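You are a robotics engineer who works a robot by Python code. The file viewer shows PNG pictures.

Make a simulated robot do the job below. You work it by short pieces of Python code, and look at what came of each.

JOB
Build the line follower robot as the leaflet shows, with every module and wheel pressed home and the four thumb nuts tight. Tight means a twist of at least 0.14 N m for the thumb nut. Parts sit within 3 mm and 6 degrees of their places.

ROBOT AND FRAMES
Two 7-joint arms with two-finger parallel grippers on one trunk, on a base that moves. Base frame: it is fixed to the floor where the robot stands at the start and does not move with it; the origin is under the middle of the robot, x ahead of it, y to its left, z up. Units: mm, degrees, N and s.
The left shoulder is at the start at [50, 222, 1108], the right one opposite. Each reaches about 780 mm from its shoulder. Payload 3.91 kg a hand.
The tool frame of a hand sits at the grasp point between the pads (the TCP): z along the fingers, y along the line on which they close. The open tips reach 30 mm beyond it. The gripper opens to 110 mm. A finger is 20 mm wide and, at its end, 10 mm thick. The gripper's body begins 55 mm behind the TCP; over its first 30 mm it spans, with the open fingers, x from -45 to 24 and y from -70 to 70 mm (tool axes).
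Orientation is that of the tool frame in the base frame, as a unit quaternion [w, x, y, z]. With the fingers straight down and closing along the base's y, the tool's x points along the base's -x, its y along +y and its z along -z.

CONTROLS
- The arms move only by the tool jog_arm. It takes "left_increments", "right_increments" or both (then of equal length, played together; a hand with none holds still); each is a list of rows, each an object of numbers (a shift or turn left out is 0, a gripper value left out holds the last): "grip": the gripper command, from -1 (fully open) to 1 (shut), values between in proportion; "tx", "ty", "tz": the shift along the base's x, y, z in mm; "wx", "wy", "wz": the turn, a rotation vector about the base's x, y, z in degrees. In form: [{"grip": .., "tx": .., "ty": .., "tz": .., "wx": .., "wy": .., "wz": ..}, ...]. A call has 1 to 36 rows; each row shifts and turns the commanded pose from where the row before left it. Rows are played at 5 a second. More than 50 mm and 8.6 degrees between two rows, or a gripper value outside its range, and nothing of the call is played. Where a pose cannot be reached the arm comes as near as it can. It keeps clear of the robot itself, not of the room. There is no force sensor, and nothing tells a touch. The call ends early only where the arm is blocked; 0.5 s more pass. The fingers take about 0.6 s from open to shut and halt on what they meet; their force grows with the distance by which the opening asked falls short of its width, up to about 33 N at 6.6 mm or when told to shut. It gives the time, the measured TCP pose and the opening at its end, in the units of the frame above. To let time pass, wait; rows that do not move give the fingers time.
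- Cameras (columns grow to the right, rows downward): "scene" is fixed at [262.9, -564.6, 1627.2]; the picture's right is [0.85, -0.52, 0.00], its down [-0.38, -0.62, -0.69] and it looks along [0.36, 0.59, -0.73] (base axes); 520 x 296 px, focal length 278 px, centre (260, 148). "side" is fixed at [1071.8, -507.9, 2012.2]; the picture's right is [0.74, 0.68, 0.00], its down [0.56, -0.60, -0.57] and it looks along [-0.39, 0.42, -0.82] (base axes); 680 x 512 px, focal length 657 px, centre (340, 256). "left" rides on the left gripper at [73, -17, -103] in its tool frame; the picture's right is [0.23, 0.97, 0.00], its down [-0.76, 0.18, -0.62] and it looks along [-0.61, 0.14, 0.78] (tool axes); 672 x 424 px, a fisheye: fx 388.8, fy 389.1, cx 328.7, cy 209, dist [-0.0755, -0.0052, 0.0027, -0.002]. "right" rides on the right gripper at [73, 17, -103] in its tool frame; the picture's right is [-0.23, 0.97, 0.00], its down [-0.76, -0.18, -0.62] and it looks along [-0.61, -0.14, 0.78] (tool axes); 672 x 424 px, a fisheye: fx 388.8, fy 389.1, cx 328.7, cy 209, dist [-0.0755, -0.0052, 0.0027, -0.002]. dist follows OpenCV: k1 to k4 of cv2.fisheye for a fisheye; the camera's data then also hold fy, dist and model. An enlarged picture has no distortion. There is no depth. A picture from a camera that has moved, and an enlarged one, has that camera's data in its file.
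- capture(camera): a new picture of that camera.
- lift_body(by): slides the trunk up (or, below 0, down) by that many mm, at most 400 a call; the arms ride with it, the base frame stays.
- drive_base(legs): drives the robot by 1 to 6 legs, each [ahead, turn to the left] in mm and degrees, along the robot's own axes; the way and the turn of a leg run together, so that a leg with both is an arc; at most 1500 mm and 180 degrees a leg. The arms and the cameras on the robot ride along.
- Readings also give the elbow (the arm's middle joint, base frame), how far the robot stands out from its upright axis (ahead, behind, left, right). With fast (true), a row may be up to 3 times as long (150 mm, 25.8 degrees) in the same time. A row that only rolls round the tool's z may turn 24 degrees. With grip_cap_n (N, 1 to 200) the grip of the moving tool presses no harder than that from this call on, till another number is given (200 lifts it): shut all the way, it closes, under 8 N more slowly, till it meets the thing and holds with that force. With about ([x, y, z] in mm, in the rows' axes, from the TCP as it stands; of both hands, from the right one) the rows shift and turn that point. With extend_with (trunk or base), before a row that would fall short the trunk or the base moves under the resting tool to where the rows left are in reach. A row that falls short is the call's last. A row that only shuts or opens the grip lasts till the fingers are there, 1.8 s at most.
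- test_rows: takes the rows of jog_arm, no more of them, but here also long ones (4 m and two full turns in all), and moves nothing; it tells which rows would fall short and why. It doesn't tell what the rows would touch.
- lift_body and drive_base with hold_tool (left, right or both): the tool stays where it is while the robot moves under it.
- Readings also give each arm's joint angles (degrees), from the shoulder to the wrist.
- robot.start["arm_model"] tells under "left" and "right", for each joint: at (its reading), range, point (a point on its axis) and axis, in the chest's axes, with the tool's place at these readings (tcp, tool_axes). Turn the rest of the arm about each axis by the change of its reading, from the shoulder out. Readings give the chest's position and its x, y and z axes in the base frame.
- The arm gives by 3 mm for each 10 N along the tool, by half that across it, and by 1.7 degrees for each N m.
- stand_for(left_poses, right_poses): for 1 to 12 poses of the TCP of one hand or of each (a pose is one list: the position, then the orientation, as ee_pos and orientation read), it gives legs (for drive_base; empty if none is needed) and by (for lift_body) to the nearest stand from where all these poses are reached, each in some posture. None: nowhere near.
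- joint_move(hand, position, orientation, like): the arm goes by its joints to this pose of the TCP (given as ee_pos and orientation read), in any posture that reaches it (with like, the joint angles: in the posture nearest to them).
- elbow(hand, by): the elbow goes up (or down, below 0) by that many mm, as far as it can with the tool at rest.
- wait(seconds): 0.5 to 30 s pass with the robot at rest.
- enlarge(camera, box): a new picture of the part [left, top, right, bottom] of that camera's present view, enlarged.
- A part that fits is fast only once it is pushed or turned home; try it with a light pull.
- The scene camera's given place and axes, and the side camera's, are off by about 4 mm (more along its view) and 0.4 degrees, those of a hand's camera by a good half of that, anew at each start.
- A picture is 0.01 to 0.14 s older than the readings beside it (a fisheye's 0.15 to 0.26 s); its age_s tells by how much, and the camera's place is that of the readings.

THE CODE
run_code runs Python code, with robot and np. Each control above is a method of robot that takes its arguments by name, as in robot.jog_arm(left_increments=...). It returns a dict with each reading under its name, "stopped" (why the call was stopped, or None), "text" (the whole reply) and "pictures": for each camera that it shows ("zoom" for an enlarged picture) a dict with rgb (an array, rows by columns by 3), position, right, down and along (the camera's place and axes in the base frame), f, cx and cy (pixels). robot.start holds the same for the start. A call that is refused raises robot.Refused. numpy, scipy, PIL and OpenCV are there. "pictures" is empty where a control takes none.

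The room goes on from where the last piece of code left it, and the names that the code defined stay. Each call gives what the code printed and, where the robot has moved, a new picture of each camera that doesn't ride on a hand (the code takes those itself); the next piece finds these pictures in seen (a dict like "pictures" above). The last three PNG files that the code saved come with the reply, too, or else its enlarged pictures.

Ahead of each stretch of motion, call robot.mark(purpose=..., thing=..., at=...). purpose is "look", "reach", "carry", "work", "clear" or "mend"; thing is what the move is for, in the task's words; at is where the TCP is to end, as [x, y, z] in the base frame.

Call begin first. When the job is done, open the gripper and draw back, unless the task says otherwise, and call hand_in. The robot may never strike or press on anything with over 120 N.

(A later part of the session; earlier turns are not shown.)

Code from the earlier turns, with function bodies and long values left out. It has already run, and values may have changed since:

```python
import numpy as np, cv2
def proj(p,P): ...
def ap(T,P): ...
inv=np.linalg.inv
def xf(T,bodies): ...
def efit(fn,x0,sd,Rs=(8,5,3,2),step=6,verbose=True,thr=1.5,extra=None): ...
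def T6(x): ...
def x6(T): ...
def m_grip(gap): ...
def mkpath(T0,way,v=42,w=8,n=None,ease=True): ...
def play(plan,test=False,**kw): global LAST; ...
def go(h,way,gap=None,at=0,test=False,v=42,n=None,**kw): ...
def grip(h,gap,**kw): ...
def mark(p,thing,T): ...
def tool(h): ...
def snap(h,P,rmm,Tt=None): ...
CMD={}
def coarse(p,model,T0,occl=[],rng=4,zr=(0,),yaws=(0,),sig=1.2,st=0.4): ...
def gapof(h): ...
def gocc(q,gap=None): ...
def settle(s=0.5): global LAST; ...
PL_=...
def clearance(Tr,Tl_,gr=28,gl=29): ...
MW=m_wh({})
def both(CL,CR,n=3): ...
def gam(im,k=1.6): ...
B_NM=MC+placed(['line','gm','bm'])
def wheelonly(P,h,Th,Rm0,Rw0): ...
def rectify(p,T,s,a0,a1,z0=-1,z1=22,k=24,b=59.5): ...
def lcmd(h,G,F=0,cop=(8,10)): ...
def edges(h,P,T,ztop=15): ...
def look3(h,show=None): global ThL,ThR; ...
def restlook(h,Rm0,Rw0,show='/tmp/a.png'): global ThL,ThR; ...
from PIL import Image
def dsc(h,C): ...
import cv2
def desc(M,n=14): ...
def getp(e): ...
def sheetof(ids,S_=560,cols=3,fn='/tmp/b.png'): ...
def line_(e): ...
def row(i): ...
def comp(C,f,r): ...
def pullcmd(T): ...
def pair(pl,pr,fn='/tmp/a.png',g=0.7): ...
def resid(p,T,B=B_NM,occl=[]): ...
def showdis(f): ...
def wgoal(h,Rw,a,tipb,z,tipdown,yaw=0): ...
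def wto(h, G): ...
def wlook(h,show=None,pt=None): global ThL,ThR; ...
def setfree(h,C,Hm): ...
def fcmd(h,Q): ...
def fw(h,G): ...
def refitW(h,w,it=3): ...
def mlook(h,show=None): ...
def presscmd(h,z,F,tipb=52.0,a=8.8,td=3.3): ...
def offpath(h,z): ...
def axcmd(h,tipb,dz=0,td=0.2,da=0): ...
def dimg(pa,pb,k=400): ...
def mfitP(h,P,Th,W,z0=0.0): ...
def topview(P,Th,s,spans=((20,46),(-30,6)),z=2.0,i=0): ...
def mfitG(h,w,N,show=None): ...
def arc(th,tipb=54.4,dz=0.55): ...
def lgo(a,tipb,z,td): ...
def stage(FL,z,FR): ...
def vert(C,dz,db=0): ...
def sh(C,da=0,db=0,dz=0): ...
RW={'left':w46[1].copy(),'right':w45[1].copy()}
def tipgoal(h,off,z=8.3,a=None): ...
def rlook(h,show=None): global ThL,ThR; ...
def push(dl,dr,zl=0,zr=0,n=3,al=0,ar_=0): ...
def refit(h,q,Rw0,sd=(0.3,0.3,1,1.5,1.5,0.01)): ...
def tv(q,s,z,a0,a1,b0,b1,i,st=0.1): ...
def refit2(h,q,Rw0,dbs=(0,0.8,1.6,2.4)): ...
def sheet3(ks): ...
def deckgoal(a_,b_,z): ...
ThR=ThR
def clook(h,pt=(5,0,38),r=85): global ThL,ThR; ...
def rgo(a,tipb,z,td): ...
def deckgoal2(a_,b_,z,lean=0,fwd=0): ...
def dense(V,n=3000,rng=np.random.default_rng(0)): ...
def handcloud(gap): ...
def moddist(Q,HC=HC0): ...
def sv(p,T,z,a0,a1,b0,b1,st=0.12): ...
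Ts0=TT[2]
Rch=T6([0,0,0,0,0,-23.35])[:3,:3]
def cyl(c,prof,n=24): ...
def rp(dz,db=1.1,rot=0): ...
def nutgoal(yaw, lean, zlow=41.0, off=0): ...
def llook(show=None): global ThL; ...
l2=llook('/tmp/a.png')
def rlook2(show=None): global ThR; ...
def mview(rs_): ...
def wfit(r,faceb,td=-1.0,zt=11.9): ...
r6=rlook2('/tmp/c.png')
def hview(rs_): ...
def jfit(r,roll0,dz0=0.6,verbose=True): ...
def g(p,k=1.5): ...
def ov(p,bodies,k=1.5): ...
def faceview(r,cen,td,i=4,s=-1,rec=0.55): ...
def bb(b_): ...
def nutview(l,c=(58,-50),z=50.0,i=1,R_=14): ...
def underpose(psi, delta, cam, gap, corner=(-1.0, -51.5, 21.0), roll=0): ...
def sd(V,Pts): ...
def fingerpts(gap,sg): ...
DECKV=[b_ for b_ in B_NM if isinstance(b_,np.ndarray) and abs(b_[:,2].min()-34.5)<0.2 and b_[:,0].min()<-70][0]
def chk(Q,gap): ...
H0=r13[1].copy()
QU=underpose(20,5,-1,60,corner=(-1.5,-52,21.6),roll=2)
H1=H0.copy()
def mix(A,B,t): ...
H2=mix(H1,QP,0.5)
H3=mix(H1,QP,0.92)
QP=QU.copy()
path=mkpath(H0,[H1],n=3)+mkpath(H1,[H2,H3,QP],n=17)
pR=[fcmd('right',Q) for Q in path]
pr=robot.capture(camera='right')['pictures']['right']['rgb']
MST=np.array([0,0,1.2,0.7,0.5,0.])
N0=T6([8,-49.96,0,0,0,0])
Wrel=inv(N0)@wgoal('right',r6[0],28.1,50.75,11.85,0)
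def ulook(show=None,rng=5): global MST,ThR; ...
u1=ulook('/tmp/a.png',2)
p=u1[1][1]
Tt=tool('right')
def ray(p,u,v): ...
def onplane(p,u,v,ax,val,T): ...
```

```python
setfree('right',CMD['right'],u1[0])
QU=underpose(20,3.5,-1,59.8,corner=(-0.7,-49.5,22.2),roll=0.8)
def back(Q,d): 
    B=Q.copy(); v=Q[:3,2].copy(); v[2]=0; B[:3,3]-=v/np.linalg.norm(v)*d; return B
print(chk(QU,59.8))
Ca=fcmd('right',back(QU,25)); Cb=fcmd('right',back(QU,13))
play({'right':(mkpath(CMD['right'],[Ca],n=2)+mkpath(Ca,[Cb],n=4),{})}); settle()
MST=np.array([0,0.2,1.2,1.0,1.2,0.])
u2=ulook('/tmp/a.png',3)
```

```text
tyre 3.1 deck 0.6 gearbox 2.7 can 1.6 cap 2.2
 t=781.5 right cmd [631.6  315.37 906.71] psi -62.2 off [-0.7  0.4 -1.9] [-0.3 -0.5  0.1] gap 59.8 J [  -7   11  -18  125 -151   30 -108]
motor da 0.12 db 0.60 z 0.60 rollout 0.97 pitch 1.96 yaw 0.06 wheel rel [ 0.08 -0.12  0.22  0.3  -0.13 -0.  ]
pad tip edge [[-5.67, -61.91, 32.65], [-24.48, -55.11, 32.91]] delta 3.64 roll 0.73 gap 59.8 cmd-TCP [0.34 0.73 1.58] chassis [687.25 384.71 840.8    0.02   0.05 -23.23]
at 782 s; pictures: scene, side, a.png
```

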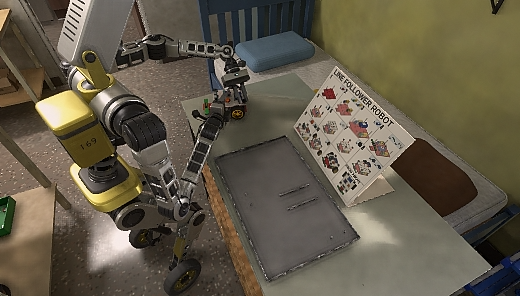

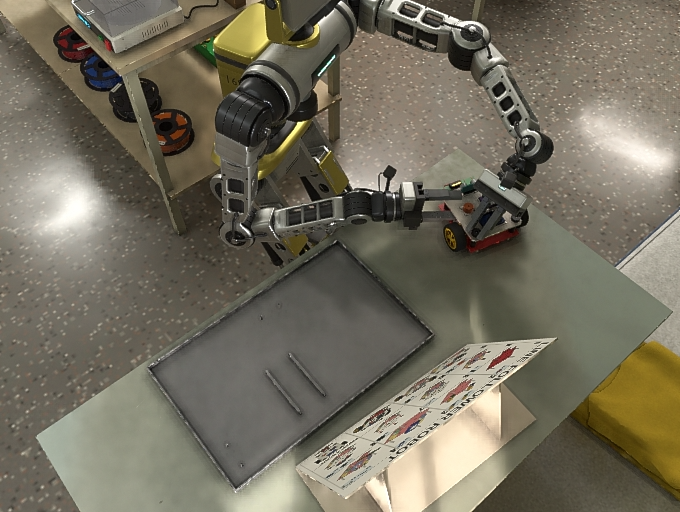

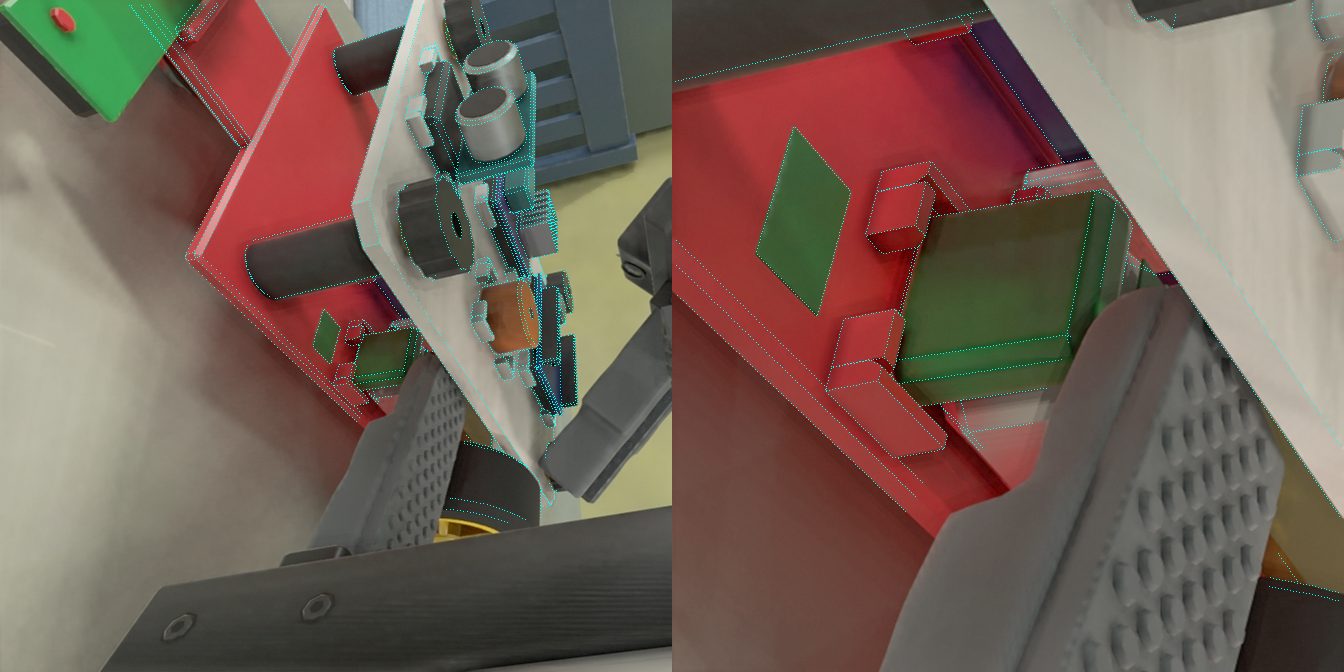

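```python
setfree('right',CMD['right'],u2[0])
QU=underpose(20,3.8,-1,59.8,corner=(-0.6,-49.3,21.9),roll=1.0)
Cb=fcmd('right',QU)
play({'right':(mkpath(CMD['right'],[Cb],n=5),{}),'left':([CMD['left']]*5,{0:0})},grip_cap_n=200); settle()
MST=np.array([0,0.2,1.1,1.0,1.2,0.])
u3=ulook('/tmp/a.png',3); l10=llook()
Image.fromarray(np.hstack([gam(u3[1][1]['rgb'],1.6),gam(u3[1][2]['rgb'],1.6)])).save('/tmp/b.png')
```

```text
t=783.2 right cmd [641.95 325.35 906.05] psi -65.1 off [-1.2  0.8 -1. ] [-0.  -0.5 -0.3] gap 59.8 J [  -5    8  -18  123 -152   30 -107]
 t=783.2 left cmd [718.94 327.48 909.29] psi 86.4 off [ 1.8 -0.2  1. ] [0.  0.2 0.2] gap 19.0 J [  87    4 -100   47  -42   66  -78]
motor da 0.01 db 0.36 z 1.29 rollout 1.34 pitch 1.46 yaw 0.06 wheel rel [ 0.04 -0.09 -0.01 -0.01 -0.14 -0.  ]
pad tip edge [[-0.71, -48.12, 31.41], [-19.44, -41.12, 31.89]] delta 3.66 roll 1.36 gap 59.8 cmd-TCP [0.85 0.12 2.05] chassis [687.25 384.41 841.79  -0.02  -0.1  -23.19]
left chassis [686.54 380.83 839.35  -0.93  -0.53 -23.26] TCP [ 54.15 -38.09  69.29] low [ 58.32 -50.44  40.47] nut in tool [-6.63  0.2  25.59] cmd-TCP [-2.64 -0.47 -0.6 ]
at 784 s; pictures: scene, side, a.png, b.png
```

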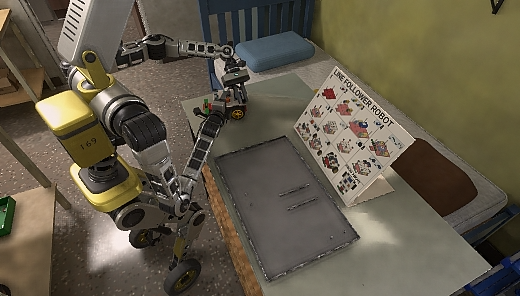

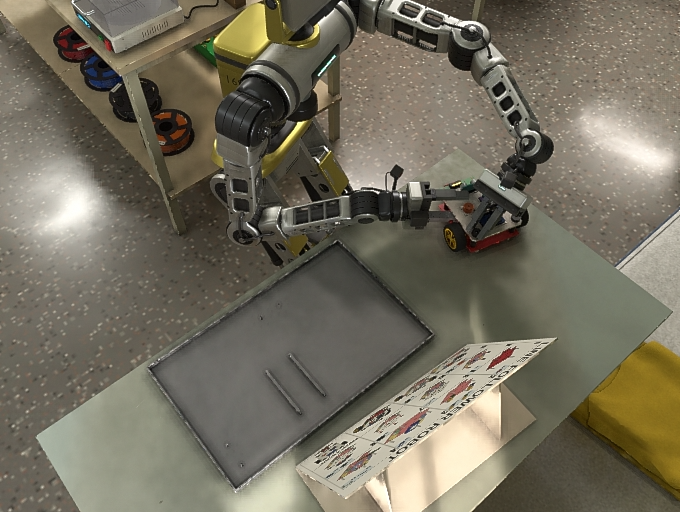

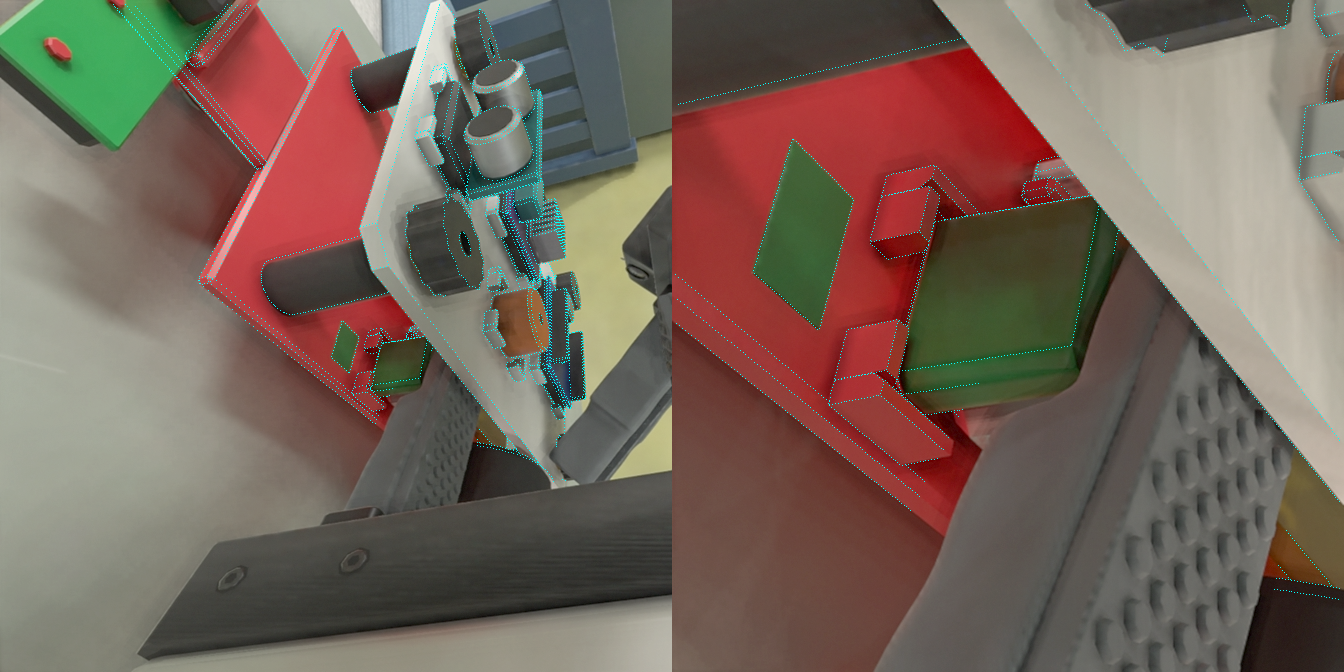

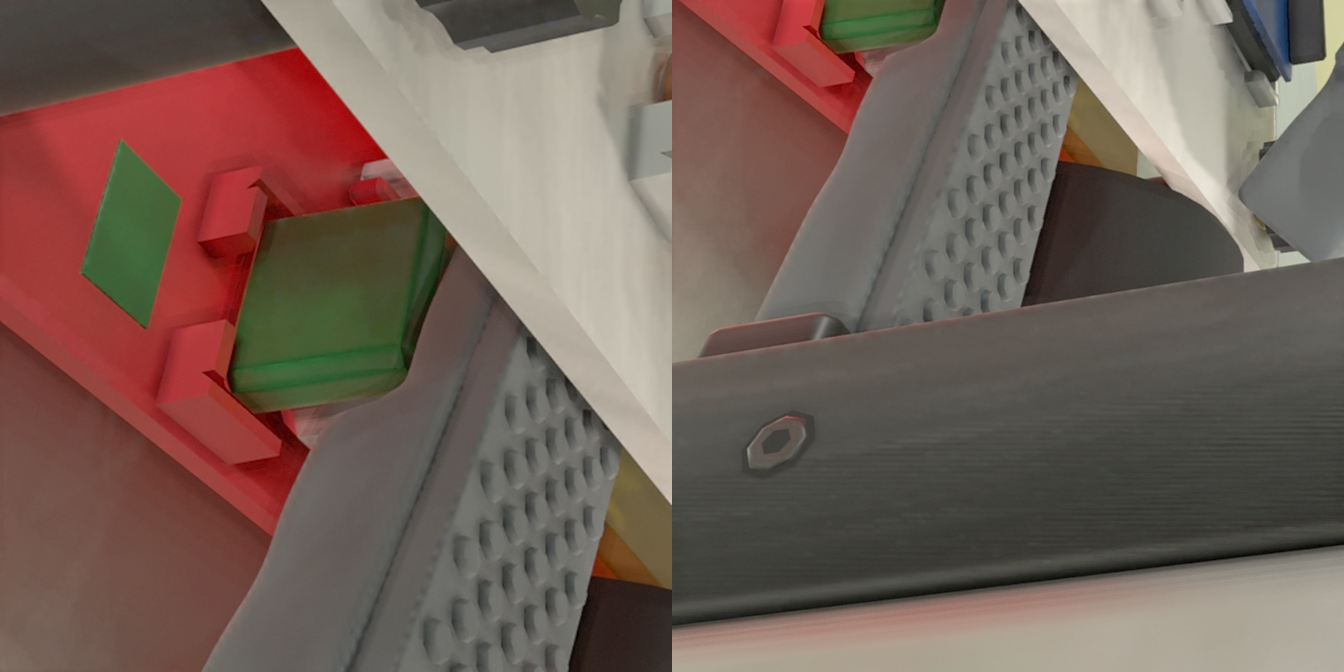

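```python
CL0=CMD['left'].copy(); CR0=CMD['right'].copy()
def ust(dl,dr,n=4,db=0.0):
    both(sh(CL0,0,0.2*min(dl,2.5),dl),sh(CR0,0,db,-dr),n)
mark('work','right motor',sh(CR0,0,0,-4.5))
ust(3.0,2.2,5,0.2)
MST=np.array([0,0.1,0.8,1.5,-0.5,0.])
u4=ulook(None,3)
def cmpv(us): Image.fromarray(np.hstack([gam(u[1][1]['rgb'],1.6)[100:520,120:520] for u in us])).save('/tmp/a.png')
cmpv([u3,u4])
print('gaps',gapof('left'),gapof('right'))
```

```text
t=785.0 left cmd [719.14 327.94 912.29] psi 86.4 off [ 1.6 -1.3 -0.7] [ 0.1 -0.2  0.3] gap 19.0 J [  88    5 -100   48  -42   66  -78]
 t=785.0 right cmd [642.03 325.53 903.85] psi -65.1 off [-0.5  0.5  0.9] [ 0.2 -0.4 -0.1] gap 59.4 J [  -5    9  -18  122 -152   30 -108]
motor da 0.27 db 0.30 z -0.40 rollout 0.08 pitch 0.02 yaw -0.04 wheel rel [ 0.05 -0.1   0.06  0.05 -0.14 -0.  ]
pad tip edge [[-0.48, -47.7, 29.42], [-19.22, -40.76, 30.16]] delta 3.13 roll 2.11 gap 59.4 cmd-TCP [0.27 0.38 2.19] chassis [687.49 383.69 843.23  -0.71  -0.44 -23.16]
gaps 19.0 59.4
at 786 s; pictures: scene, side, a.png
```

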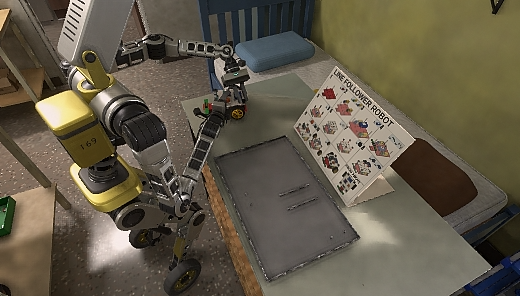

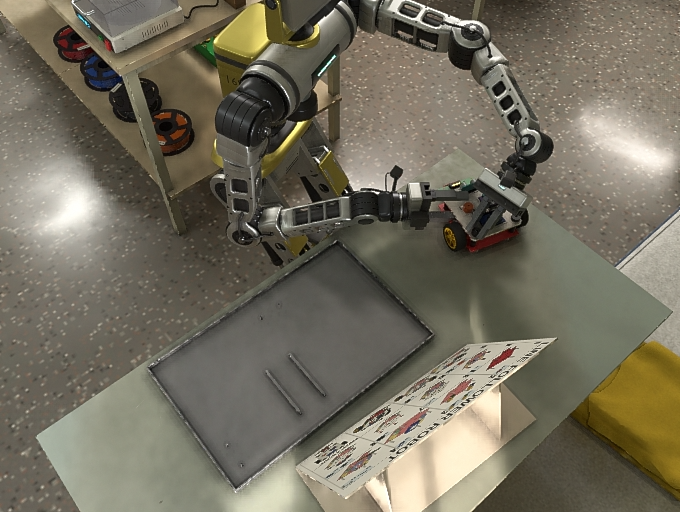

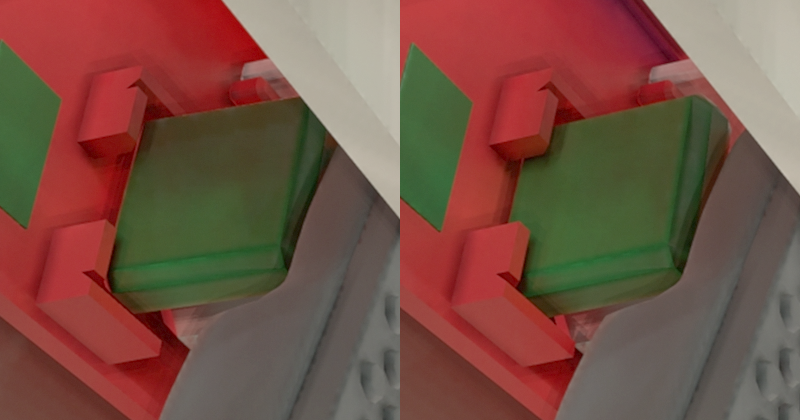

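```python
ust(4.6,4.0,4,0.2)
MST=np.zeros(6)
u5=ulook(None,3); cmpv([u3,u4,u5])
print('gaps',gapof('left'),gapof('right'))
```

```text
t=786.8 left cmd [719.14 327.94 913.89] psi 86.4 off [ 1.3 -1.2 -1.8] [ 0.3 -0.2  0.1] gap 19.0 J [  88    5 -100   48  -42   66  -77]
 t=786.8 right cmd [642.03 325.53 902.05] psi -65.1 off [-1.2  0.1  2. ] [ 0.1 -0.9 -0.3] gap 59.2 J [  -6    7  -17  122 -150   30 -111]
motor da 0.22 db 0.14 z -0.46 rollout -0.09 pitch 0.05 yaw -0.32 wheel rel [ 0.05 -0.06  0.11  0.05 -0.15 -0.  ]
pad tip edge [[-0.49, -47.72, 29.4], [-19.24, -40.8, 30.13]] delta 2.56 roll 2.11 gap 58.8 cmd-TCP [0.39 0.71 0.99] chassis [686.65 383.38 842.98  -0.93  -0.48 -23.3 ]
gaps 19.0 58.8
at 787 s; pictures: scene, side, a.png
```

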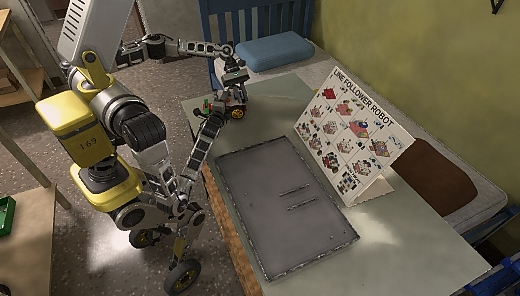

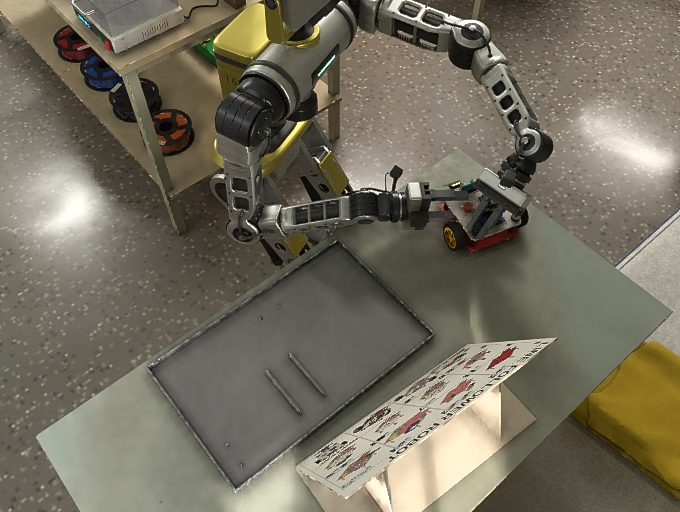

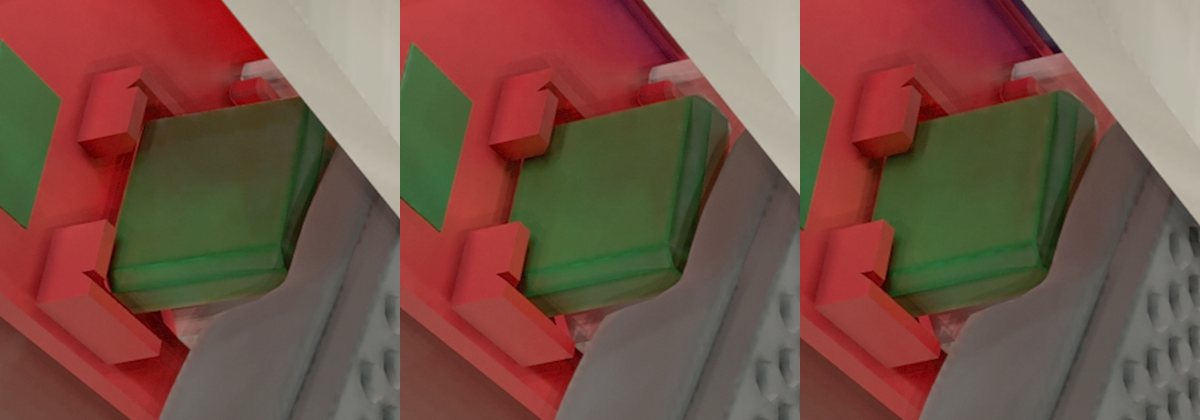

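```python
ust(2.3,-1.3,5,0.2)
MST=np.zeros(6)
u6=ulook(None,3); cmpv([u3,u5,u6])
print('gaps',gapof('left'),gapof('right'))
```

```text
t=788.7 left cmd [719.13 327.9  911.59] psi 86.4 off [ 1.2 -0.3 -0.8] [0.1 0.2 0.3] gap 19.0 J [  88    4 -100   47  -42   66  -78]
 t=788.7 right cmd [642.03 325.53 907.35] psi -65.1 off [ 0.8 -0.1 -2.5] [-0.2 -0.4 -0.3] gap 59.9 J [  -5    7  -17  123 -150   32 -111]
motor da 0.22 db 0.24 z -0.45 rollout 0.08 pitch 0.08 yaw -0.10 wheel rel [ 0.05 -0.08  0.09  0.09 -0.11 -0.  ]
pad tip edge [[0.95, -48.48, 30.9], [-17.79, -41.53, 31.57]] delta 2.66 roll 1.90 gap 59.9 cmd-TCP [-0.95  1.34  4.22] chassis [686.74 384.23 841.6   -1.19  -0.02 -23.29]
gaps 19.0 59.9
at 789 s; pictures: scene, side, a.png
```

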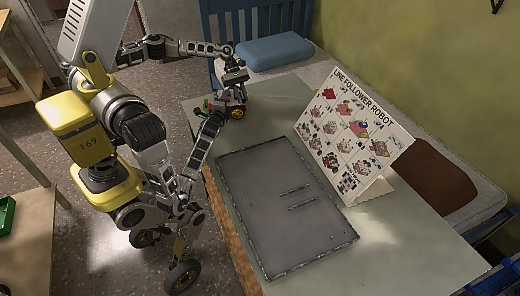

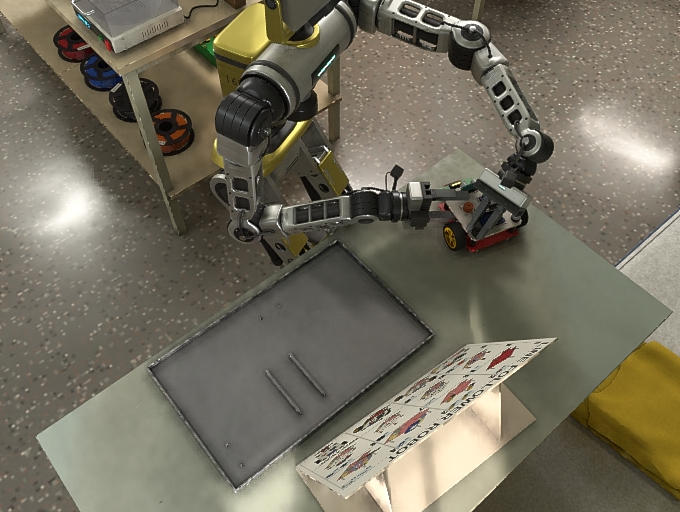

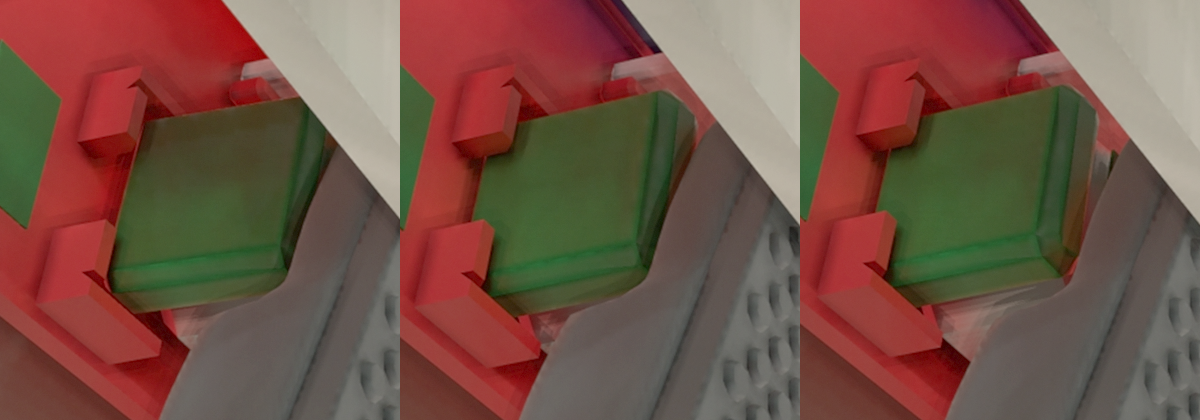

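```python
setfree('right',CMD['right'],u6[0])
QS=underpose(20,1.5,-1,59.9,corner=(-1.5,-55.5,24.55),roll=-3.0)
F_=ap(QS,fingerpts(59.9,-1)); Wn=wgoal('right',r6[0],28.1,50.7,11.85,0); NM=T6([8,-49.96,0,0,0,0])
print(chk(QS,59.9),'clr %.0f'%clearance(QS,l10[0],60,20),moddist(QS,handcloud(60)))
Cs=fcmd('right',QS)
mark('carry','robot car (set down on its wheels)',Cs)
go('right',[Cs],n=6); settle()
MST=np.zeros(6)
u7=ulook('/tmp/b.png',3); cmpv([u6,u7]); print(chk(u7[0],gapof('right')))
```

```text
tyre 3.8 deck -0.2 gearbox 5.6 can 4.2 cap 4.3 clr 20 {'drv': 54.8, 'ctl': 38.3, 'buz': 11.0, 'us': 41.4, 'nuts': 23.1}
 t=790.6 right cmd [634.55 321.77 909.52] psi 7.2 off [ 0.4 -0.6 -2.2] [-0.1 -0.2 -0.3] gap 59.9 J [  -6    9  -18  124 -151   29 -113]
motor da 0.32 db 0.36 z -0.47 rollout 0.00 pitch 0.05 yaw -0.10 wheel rel [ 0.04 -0.2   0.01  0.33 -0.15  0.  ]
pad tip edge [[-1.52, -55.35, 34.28], [-20.29, -48.5, 33.24]] delta 1.68 roll -2.99 gap 59.9 cmd-TCP [-1.31  1.47  4.38] chassis [686.94 383.69 841.55  -1.2   -0.03 -23.26]
tyre 3.4 deck 0.0 gearbox 5.1 can 3.9 cap 4.0
at 791 s; pictures: scene, side, b.png, a.png
```

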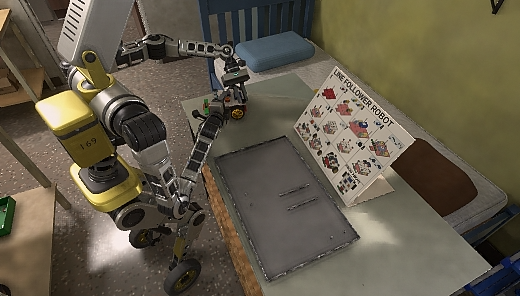

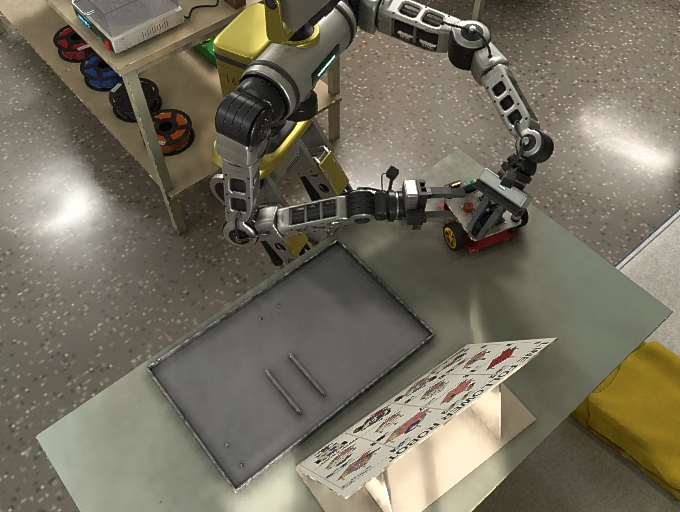

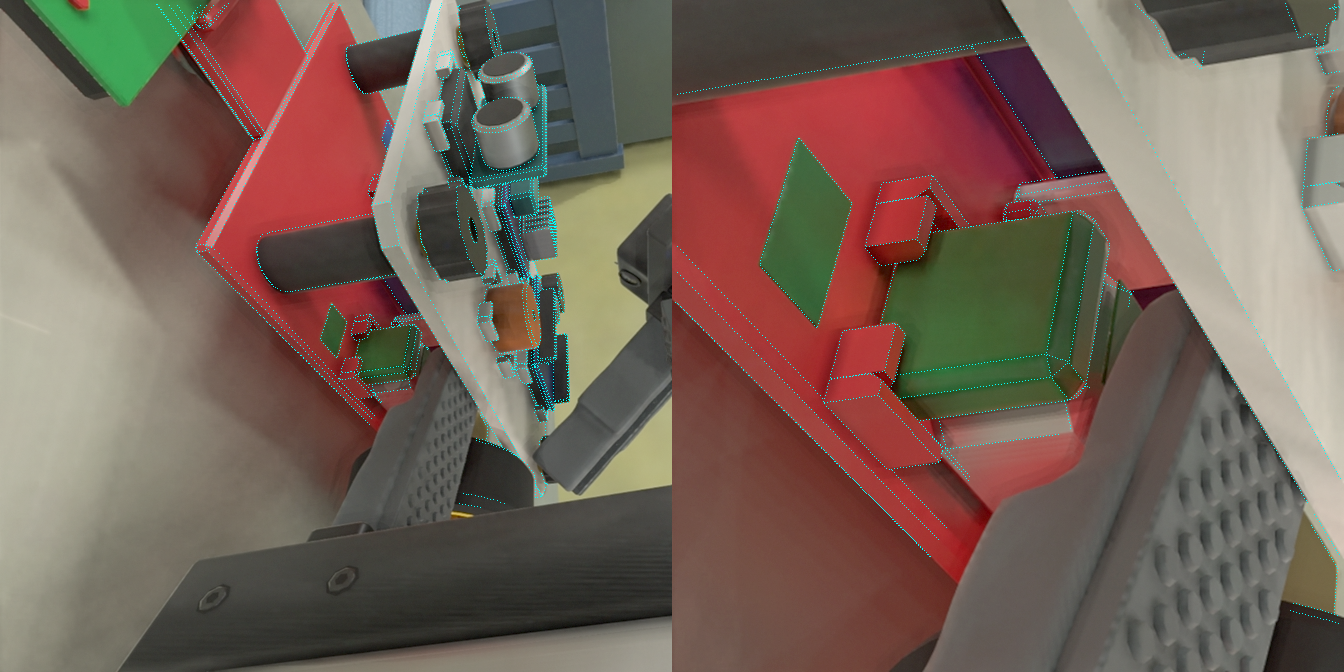

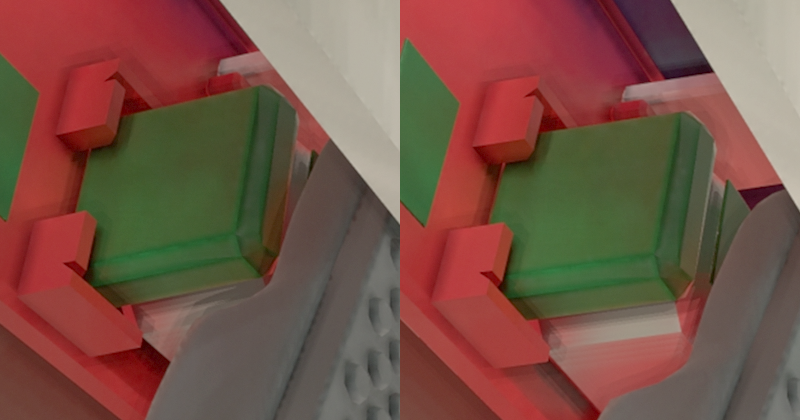

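```python
l11=llook()
mark('clear','thumb nut',CMD['left'])
grip('left',34); settle()
l12=llook()
MST=np.zeros(6)
u8=ulook(None,3); cmpv([u7,u8]); print(chk(u8[0],gapof('right')))
Image.fromarray(np.hstack([nutview(l) for l in (l2,l11,l12)])).save('/tmp/b.png')
```

```text
left chassis [685.64 382.16 840.05  -1.55  -0.2  -23.41] TCP [ 54.03 -38.43  69.21] low [ 58.33 -50.43  40.27] nut in tool [-6.54  0.18 25.41] cmd-TCP [-2.52  0.33  1.78]
 t=792.0 left cmd [719.13 327.9  911.59] psi 86.4 off [-0.3 -0.7 -0.8] [0.2 0.1 0.4] gap 34.1 J [  88    5 -100   48  -42   66  -77]
left chassis [684.91 381.17 838.95  -1.42  -0.05 -23.69] TCP [ 53.73 -37.73  70.16] low [ 58.18 -49.73  41.24] nut in tool [-6.66  0.26 26.61] cmd-TCP [-2.22 -0.37  0.83]
motor da 0.32 db 0.34 z -0.37 rollout 0.04 pitch -0.00 yaw -0.10 wheel rel [ 0.04 -0.22 -0.02  0.32 -0.16  0.  ]
pad tip edge [[-1.81, -55.42, 34.65], [-20.59, -48.65, 33.55]] delta 2.03 roll -3.17 gap 60.1 cmd-TCP [-1.08  1.41  3.77] chassis [685.67 384.39 841.74  -0.88  -0.02 -23.46]
tyre 3.7 deck -0.4 gearbox 5.6 can 4.2 cap 4.4
at 793 s; pictures: scene, side, a.png, b.png
```

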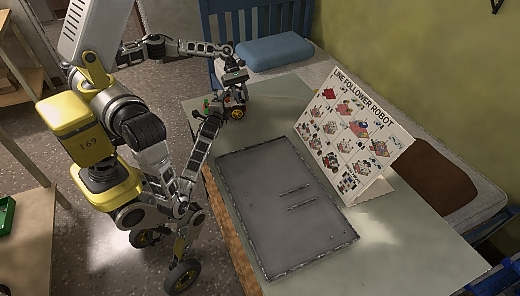

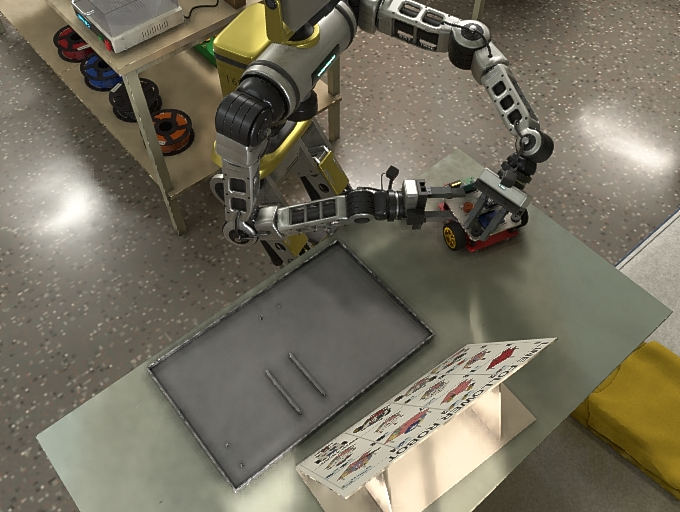

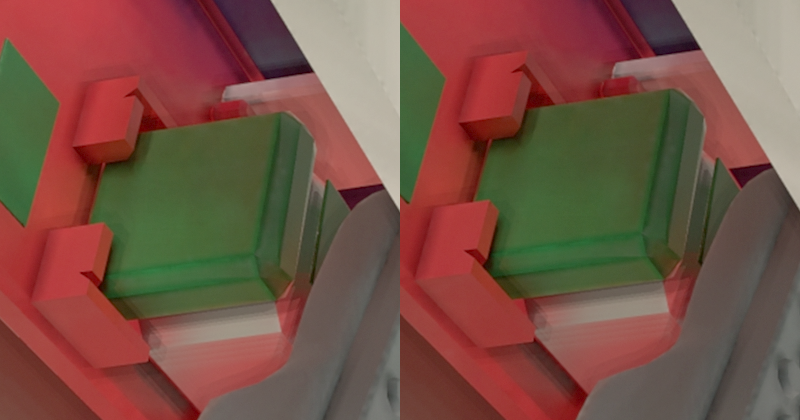

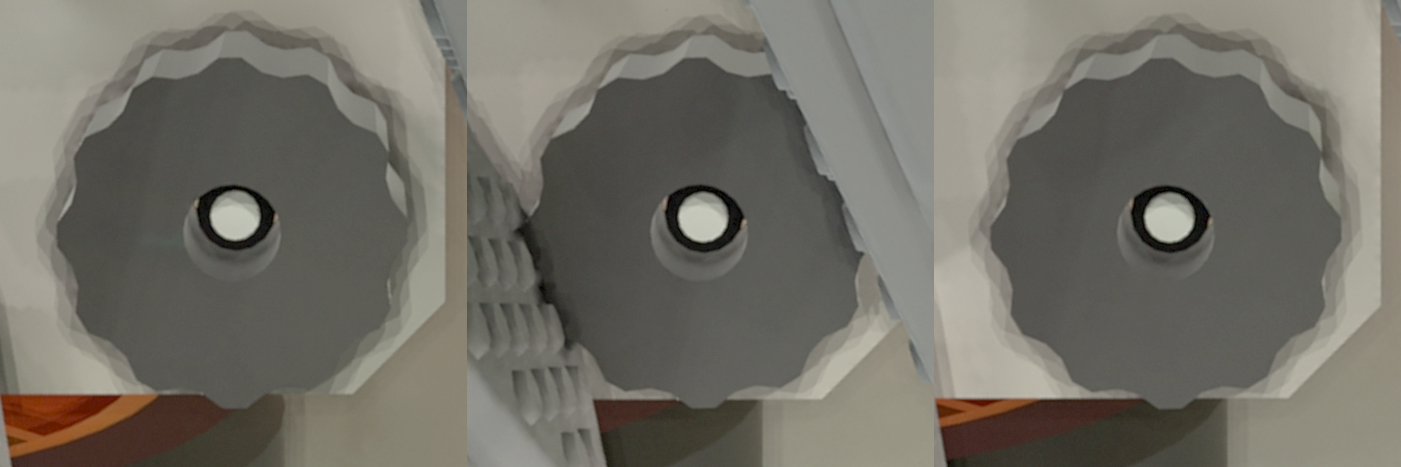

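```python
setfree('left',CMD['left'],l12[0])
L0=l12[0].copy(); L1=L0.copy(); L1[:3,3]+=np.array([-3,8,24]); L2=L0.copy(); L2[:3,3]=[35,40,112]; L3=L0.copy(); L3[:3,3]=[-5,150,85]
pl_=mkpath(L0,[L1],n=3)+mkpath(L1,[L2,L3],n=9)
WL=ap(RW['left'],MW[0]); HC34=handcloud(34)
print([min(moddist(Q,HC34).values()) for Q in pl_],[round(sd(WL,ap(Q,HC34))) for Q in pl_])
pL=[fcmd('left',Q) for Q in pl_]
Cd=sh(CMD['right'],0,0,-3.0)
pR=[CMD['right']]*3+mkpath(CMD['right'],[Cd],n=9)
r=play({'left':(pL,{}),'right':(pR,{})},test=True)
```

```text
[5.3, 11.4, 16.4, 21.0, 22.4, 28.0, 24.6, 29.6, 43.3, 57.3, 62.4, 65.4] [56, 61, 63, 66, 73, 65, 49, 39, 33, 35, 42, 47]
12 rows: left hand would fall short: row 12 (row 12: the arm is stretched; short by 6.0 mm and 0.0 degrees; the last pose is in reach with the trunk moved by -50.0 mm; with extend_with the robot looks for a place from which the rows are in reach)
at 793 s; pictures: scene, side
```

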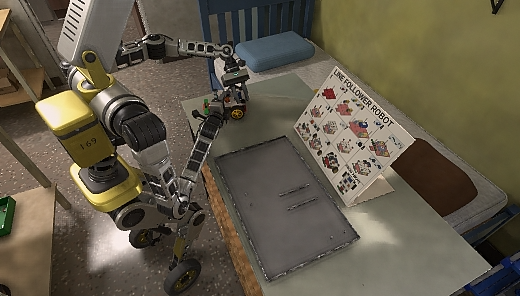

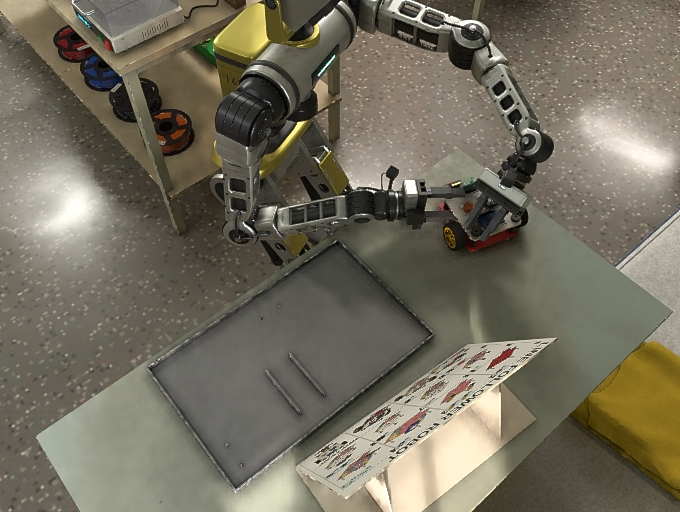

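```python
mark('carry','robot car (set down on its wheels)',Cd)
go('right',[Cd],n=9); settle()
MST=np.zeros(6)
u9=ulook(None,3); cmpv([u8,u9]); print(chk(u9[0],gapof('right'))); l13=llook()
D=l12[0]@inv(l13[0]); print('car motion seen by the resting left hand',x6(D),'nut',(ap(D,(58,-50,46))-np.array([58,-50,46])).round(2))
```

```text
t=794.5 right cmd [634.55 321.77 906.52] psi 7.2 off [-1.7 -0.6 -0.4] [-0.1 -0.4 -0.3] gap 59.9 J [  -7   10  -18  124 -151   29 -113]
motor da -0.03 db 0.24 z -0.38 rollout 0.08 pitch 0.18 yaw 0.52 wheel rel [ 0.09 -0.29  0.11  0.45 -0.18  0.  ]
pad tip edge [[-1.68, -54.72, 33.62], [-20.47, -47.99, 32.33]] delta 2.68 roll -3.69 gap 59.9 cmd-TCP [-1.09  0.32  1.68] chassis [684.95 383.41 841.5   -0.02   0.02 -23.56]
tyre 3.3 deck 0.5 gearbox 4.8 can 3.1 cap 3.2
left chassis [684.78 380.67 838.47  -0.81   0.07 -23.77] TCP [ 53.31 -36.62  71.28] low [ 57.88 -48.92  42.51] nut in tool [-6.85  0.27 28.16] cmd-TCP [-1.8  -1.48 -0.29]
car motion seen by the resting left hand [ 0.15 -0.36 -0.53  0.59  0.23 -0.02] nut [ 0.31 -0.85 -1.28]
at 795 s; pictures: scene, side, a.png
```

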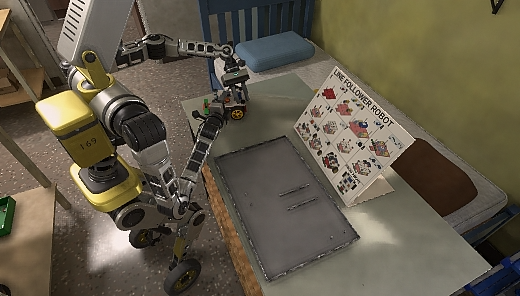

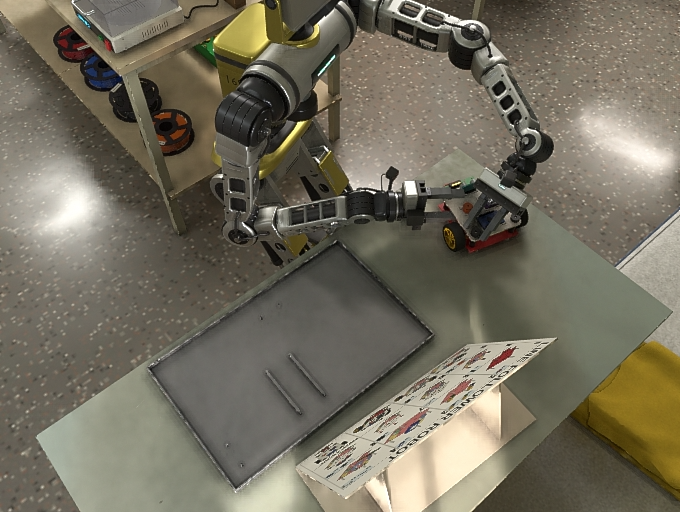

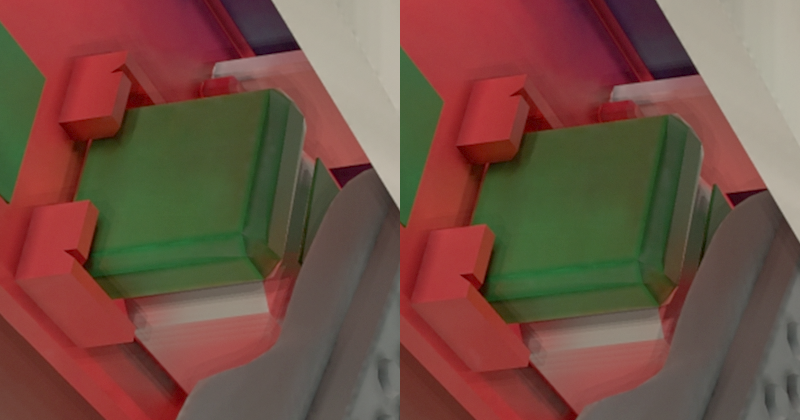

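```python
def endview(u,i=1,a_=-24.0,s=-1,st=0.06):
    B_,Z_=np.meshgrid(np.arange(-36,-68,-st),np.arange(24,-4,-st))
    pts=np.stack([np.full(B_.size,a_),-s*B_.ravel(),Z_.ravel()],1)
    p=u[1][i]; uv_=np.asarray(proj(p,ap(u[2],pts)))[:,:2].astype(np.float32)
    return gam(cv2.remap(p['rgb'],uv_[:,0].reshape(B_.shape),uv_[:,1].reshape(B_.shape),cv2.INTER_CUBIC),1.8)
E_=[endview(u) for u in (u2,u4,u6,u7,u8,u9)]
Image.fromarray(np.vstack([np.hstack(E_[:3]),np.hstack(E_[3:])])).save('/tmp/a.png')
a_=E_[4].mean(2); b_=E_[5].mean(2); c_=E_[3].mean(2)
Image.fromarray(np.hstack([np.clip(128+4*(b_-a_),0,255),np.clip(128+4*(c_-a_),0,255)]).astype(np.uint8)).save('/tmp/b.png')
```

```text
at 795 s; pictures: a.png, b.png
```

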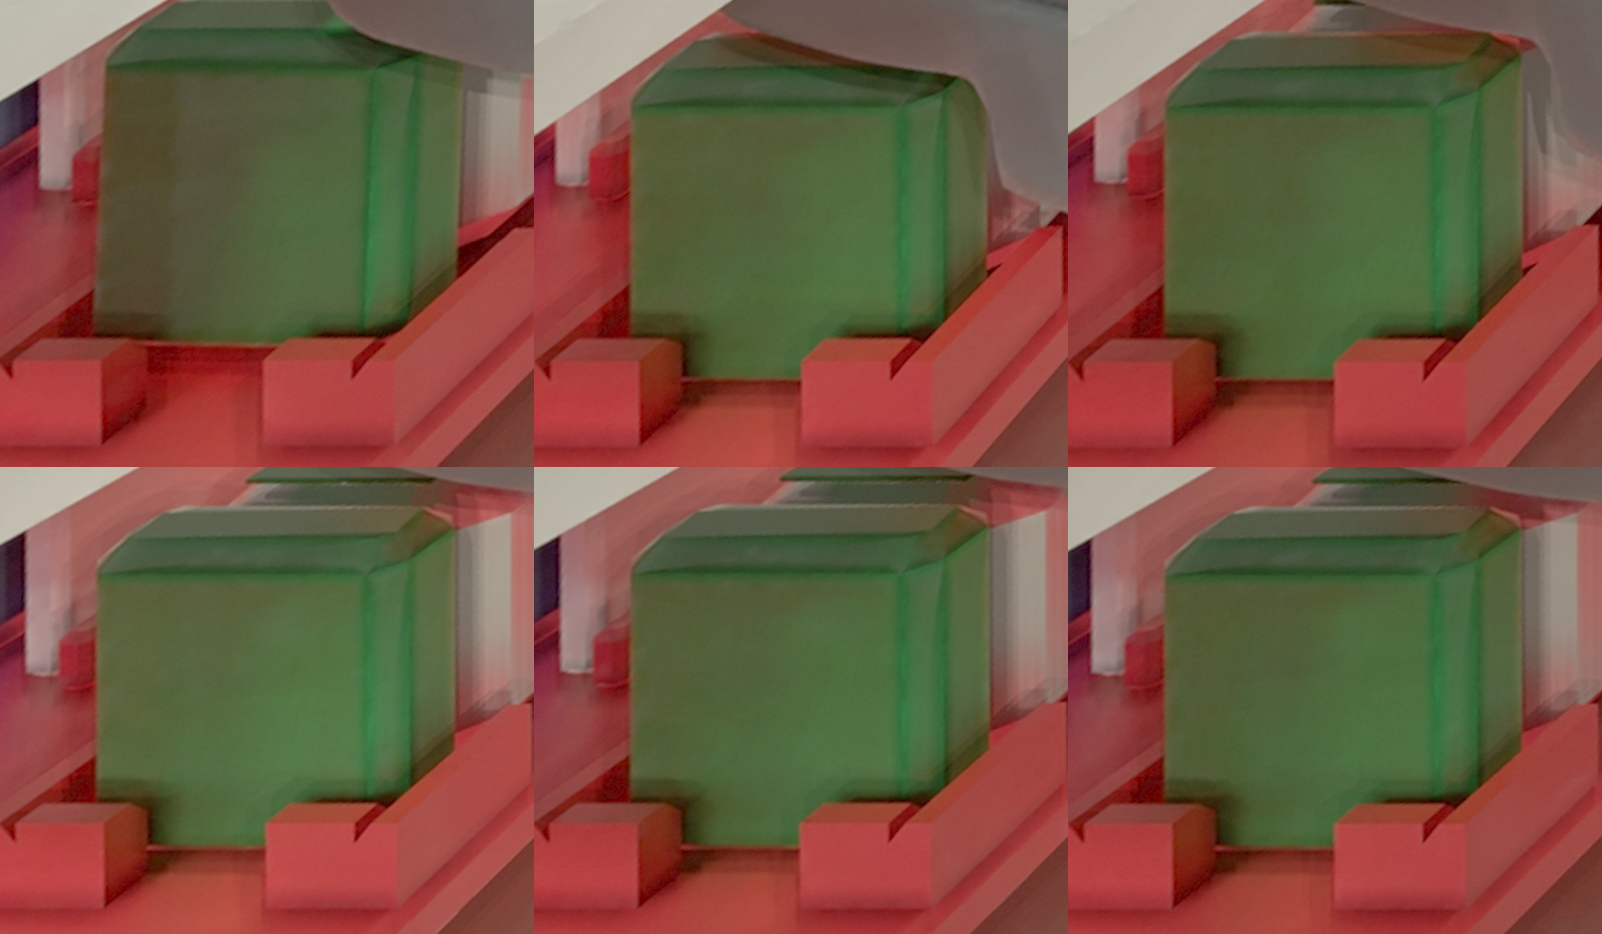

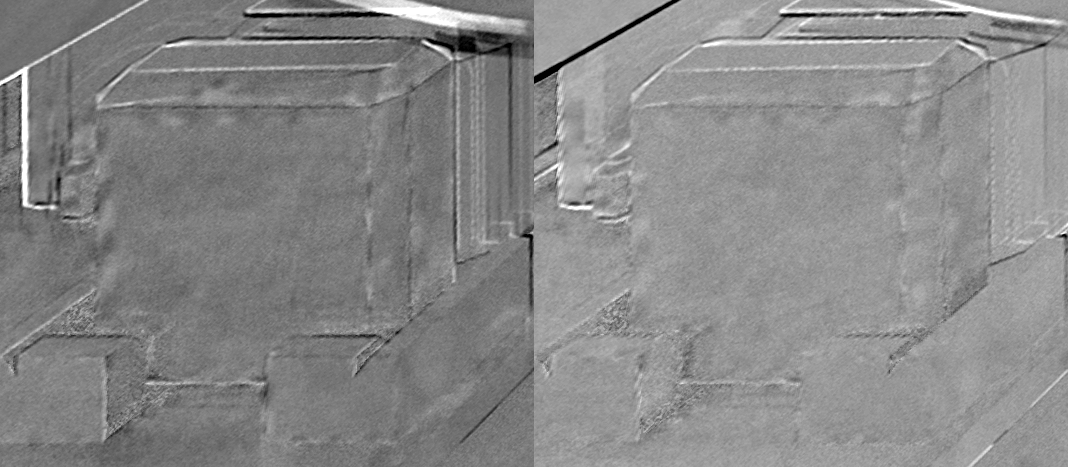

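```python
setfree('left',CMD['left'],l13[0]); setfree('right',CMD['right'],u9[0])
L0=l13[0].copy(); L1=L0.copy(); L1[:3,3]+=np.array([-3,8,24]); L2=L0.copy(); L2[:3,3]=[25,40,112]; L3=nutgoal(-30,42); L3[:3,3]=[-45,132,72]
pl_=mkpath(L0,[L1],n=4)+mkpath(L1,[L2,L3],n=9)
print([min(moddist(Q,HC34).values()) for Q in pl_],[round(sd(WL,ap(Q,HC34))) for Q in pl_],[round(sd(DECKV,ap(Q,HC34))) for Q in pl_])
pL=[fcmd('left',Q) for Q in pl_]
R1=back(u9[0],26); R1[2,3]-=0.8; R2=back(u9[0],50); R2[2,3]-=0.8
pr_=mkpath(u9[0],[R1],n=4)+mkpath(R1,[R2],n=3); pr_+= [R2]*(len(pl_)-len(pr_))
print([chk(Q,59.9)[:30] for Q in pr_[:5]])
pR=[fcmd('right',Q) for Q in pr_]
r=play({'left':(pL,{}),'right':(pR,{})},test=True)
```

```text
[5.2, 7.6, 14.2, 17.7, 21.0, 23.5, 25.6, 23.9, 25.5, 32.4, 29.8, 30.1, 33.3] [54, 58, 61, 63, 66, 73, 63, 46, 35, 28, 30, 37, 40] [8, 16, 24, 27, 32, 38, 43, 44, 40, 33, 24, 25, 31]
['tyre 4.0 deck 0.8 gearbox 6.1 ', 'tyre 3.7 deck 1.8 gearbox 12.9', 'tyre 6.1 deck 5.4 gearbox 20.8', 'tyre 7.3 deck 9.1 gearbox 24.3', 'tyre 9.5 deck 15.3 gearbox 30.']
13 rows: every row is in reach
at 795 s; pictures: scene, side
```

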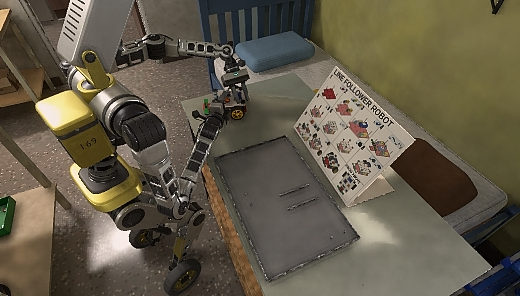

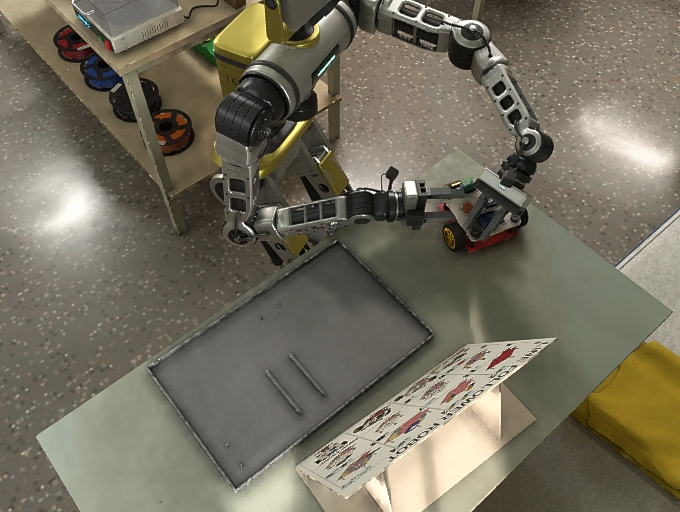

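```python
mark('clear','right motor and thumb nut',pR[-1])
play({'left':(pL,{8:60}),'right':(pR,{})}); settle()
MST=np.zeros(6)
u10=ulook(None,4)
pl=robot.capture(camera='left')['pictures']['left']['rgb']; pr=robot.capture(camera='right')['pictures']['right']['rgb']
Image.fromarray(np.hstack([gam(pl,1.3),gam(pr,1.3)])).save('/tmp/a.png')
Tt=tool('left'); PLv=[snap('left',ap(ThR,(0,40,20)),85,Tt),snap('left',ap(ThR,(-18,55,8)),24,Tt)]
Image.fromarray(np.hstack([gam(p['rgb'],1.6) for p in PLv])).save('/tmp/b.png')
Image.fromarray(np.hstack([endview(u9),endview(u10),endview(u1)])).save('/tmp/c.png')
```

```text
t=798.1 left cmd [695.7  521.67 912.31] psi 96.0 off [ 0.  -0.8 -1.8] [0.1 0.2 0.1] gap 60.3 J [  89   32 -101   60  -42   68  -81]
 t=798.1 right cmd [600.3  285.35 905.72] psi 7.2 off [ 0.6  1.2 -2.1] [-0.1 -0.4 -0.3] gap 59.9 J [ -15   16  -16  131 -148   26 -113]
motor da 0.40 db 0.44 z -0.38 rollout -0.04 pitch -0.17 yaw -0.30 wheel rel [ 0.33 -0.43 -0.04 -0.07 -0.44  0.  ]
pad tip edge [[-17.07, -100.2, 31.86], [-35.86, -93.47, 30.6]] delta 2.67 roll -3.61 gap 59.9 cmd-TCP [-2.76 -1.2   2.63] chassis [685.32 383.82 840.88  -0.02  -0.11 -23.59]
at 799 s; pictures: scene, side, a.png, b.png, c.png
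```

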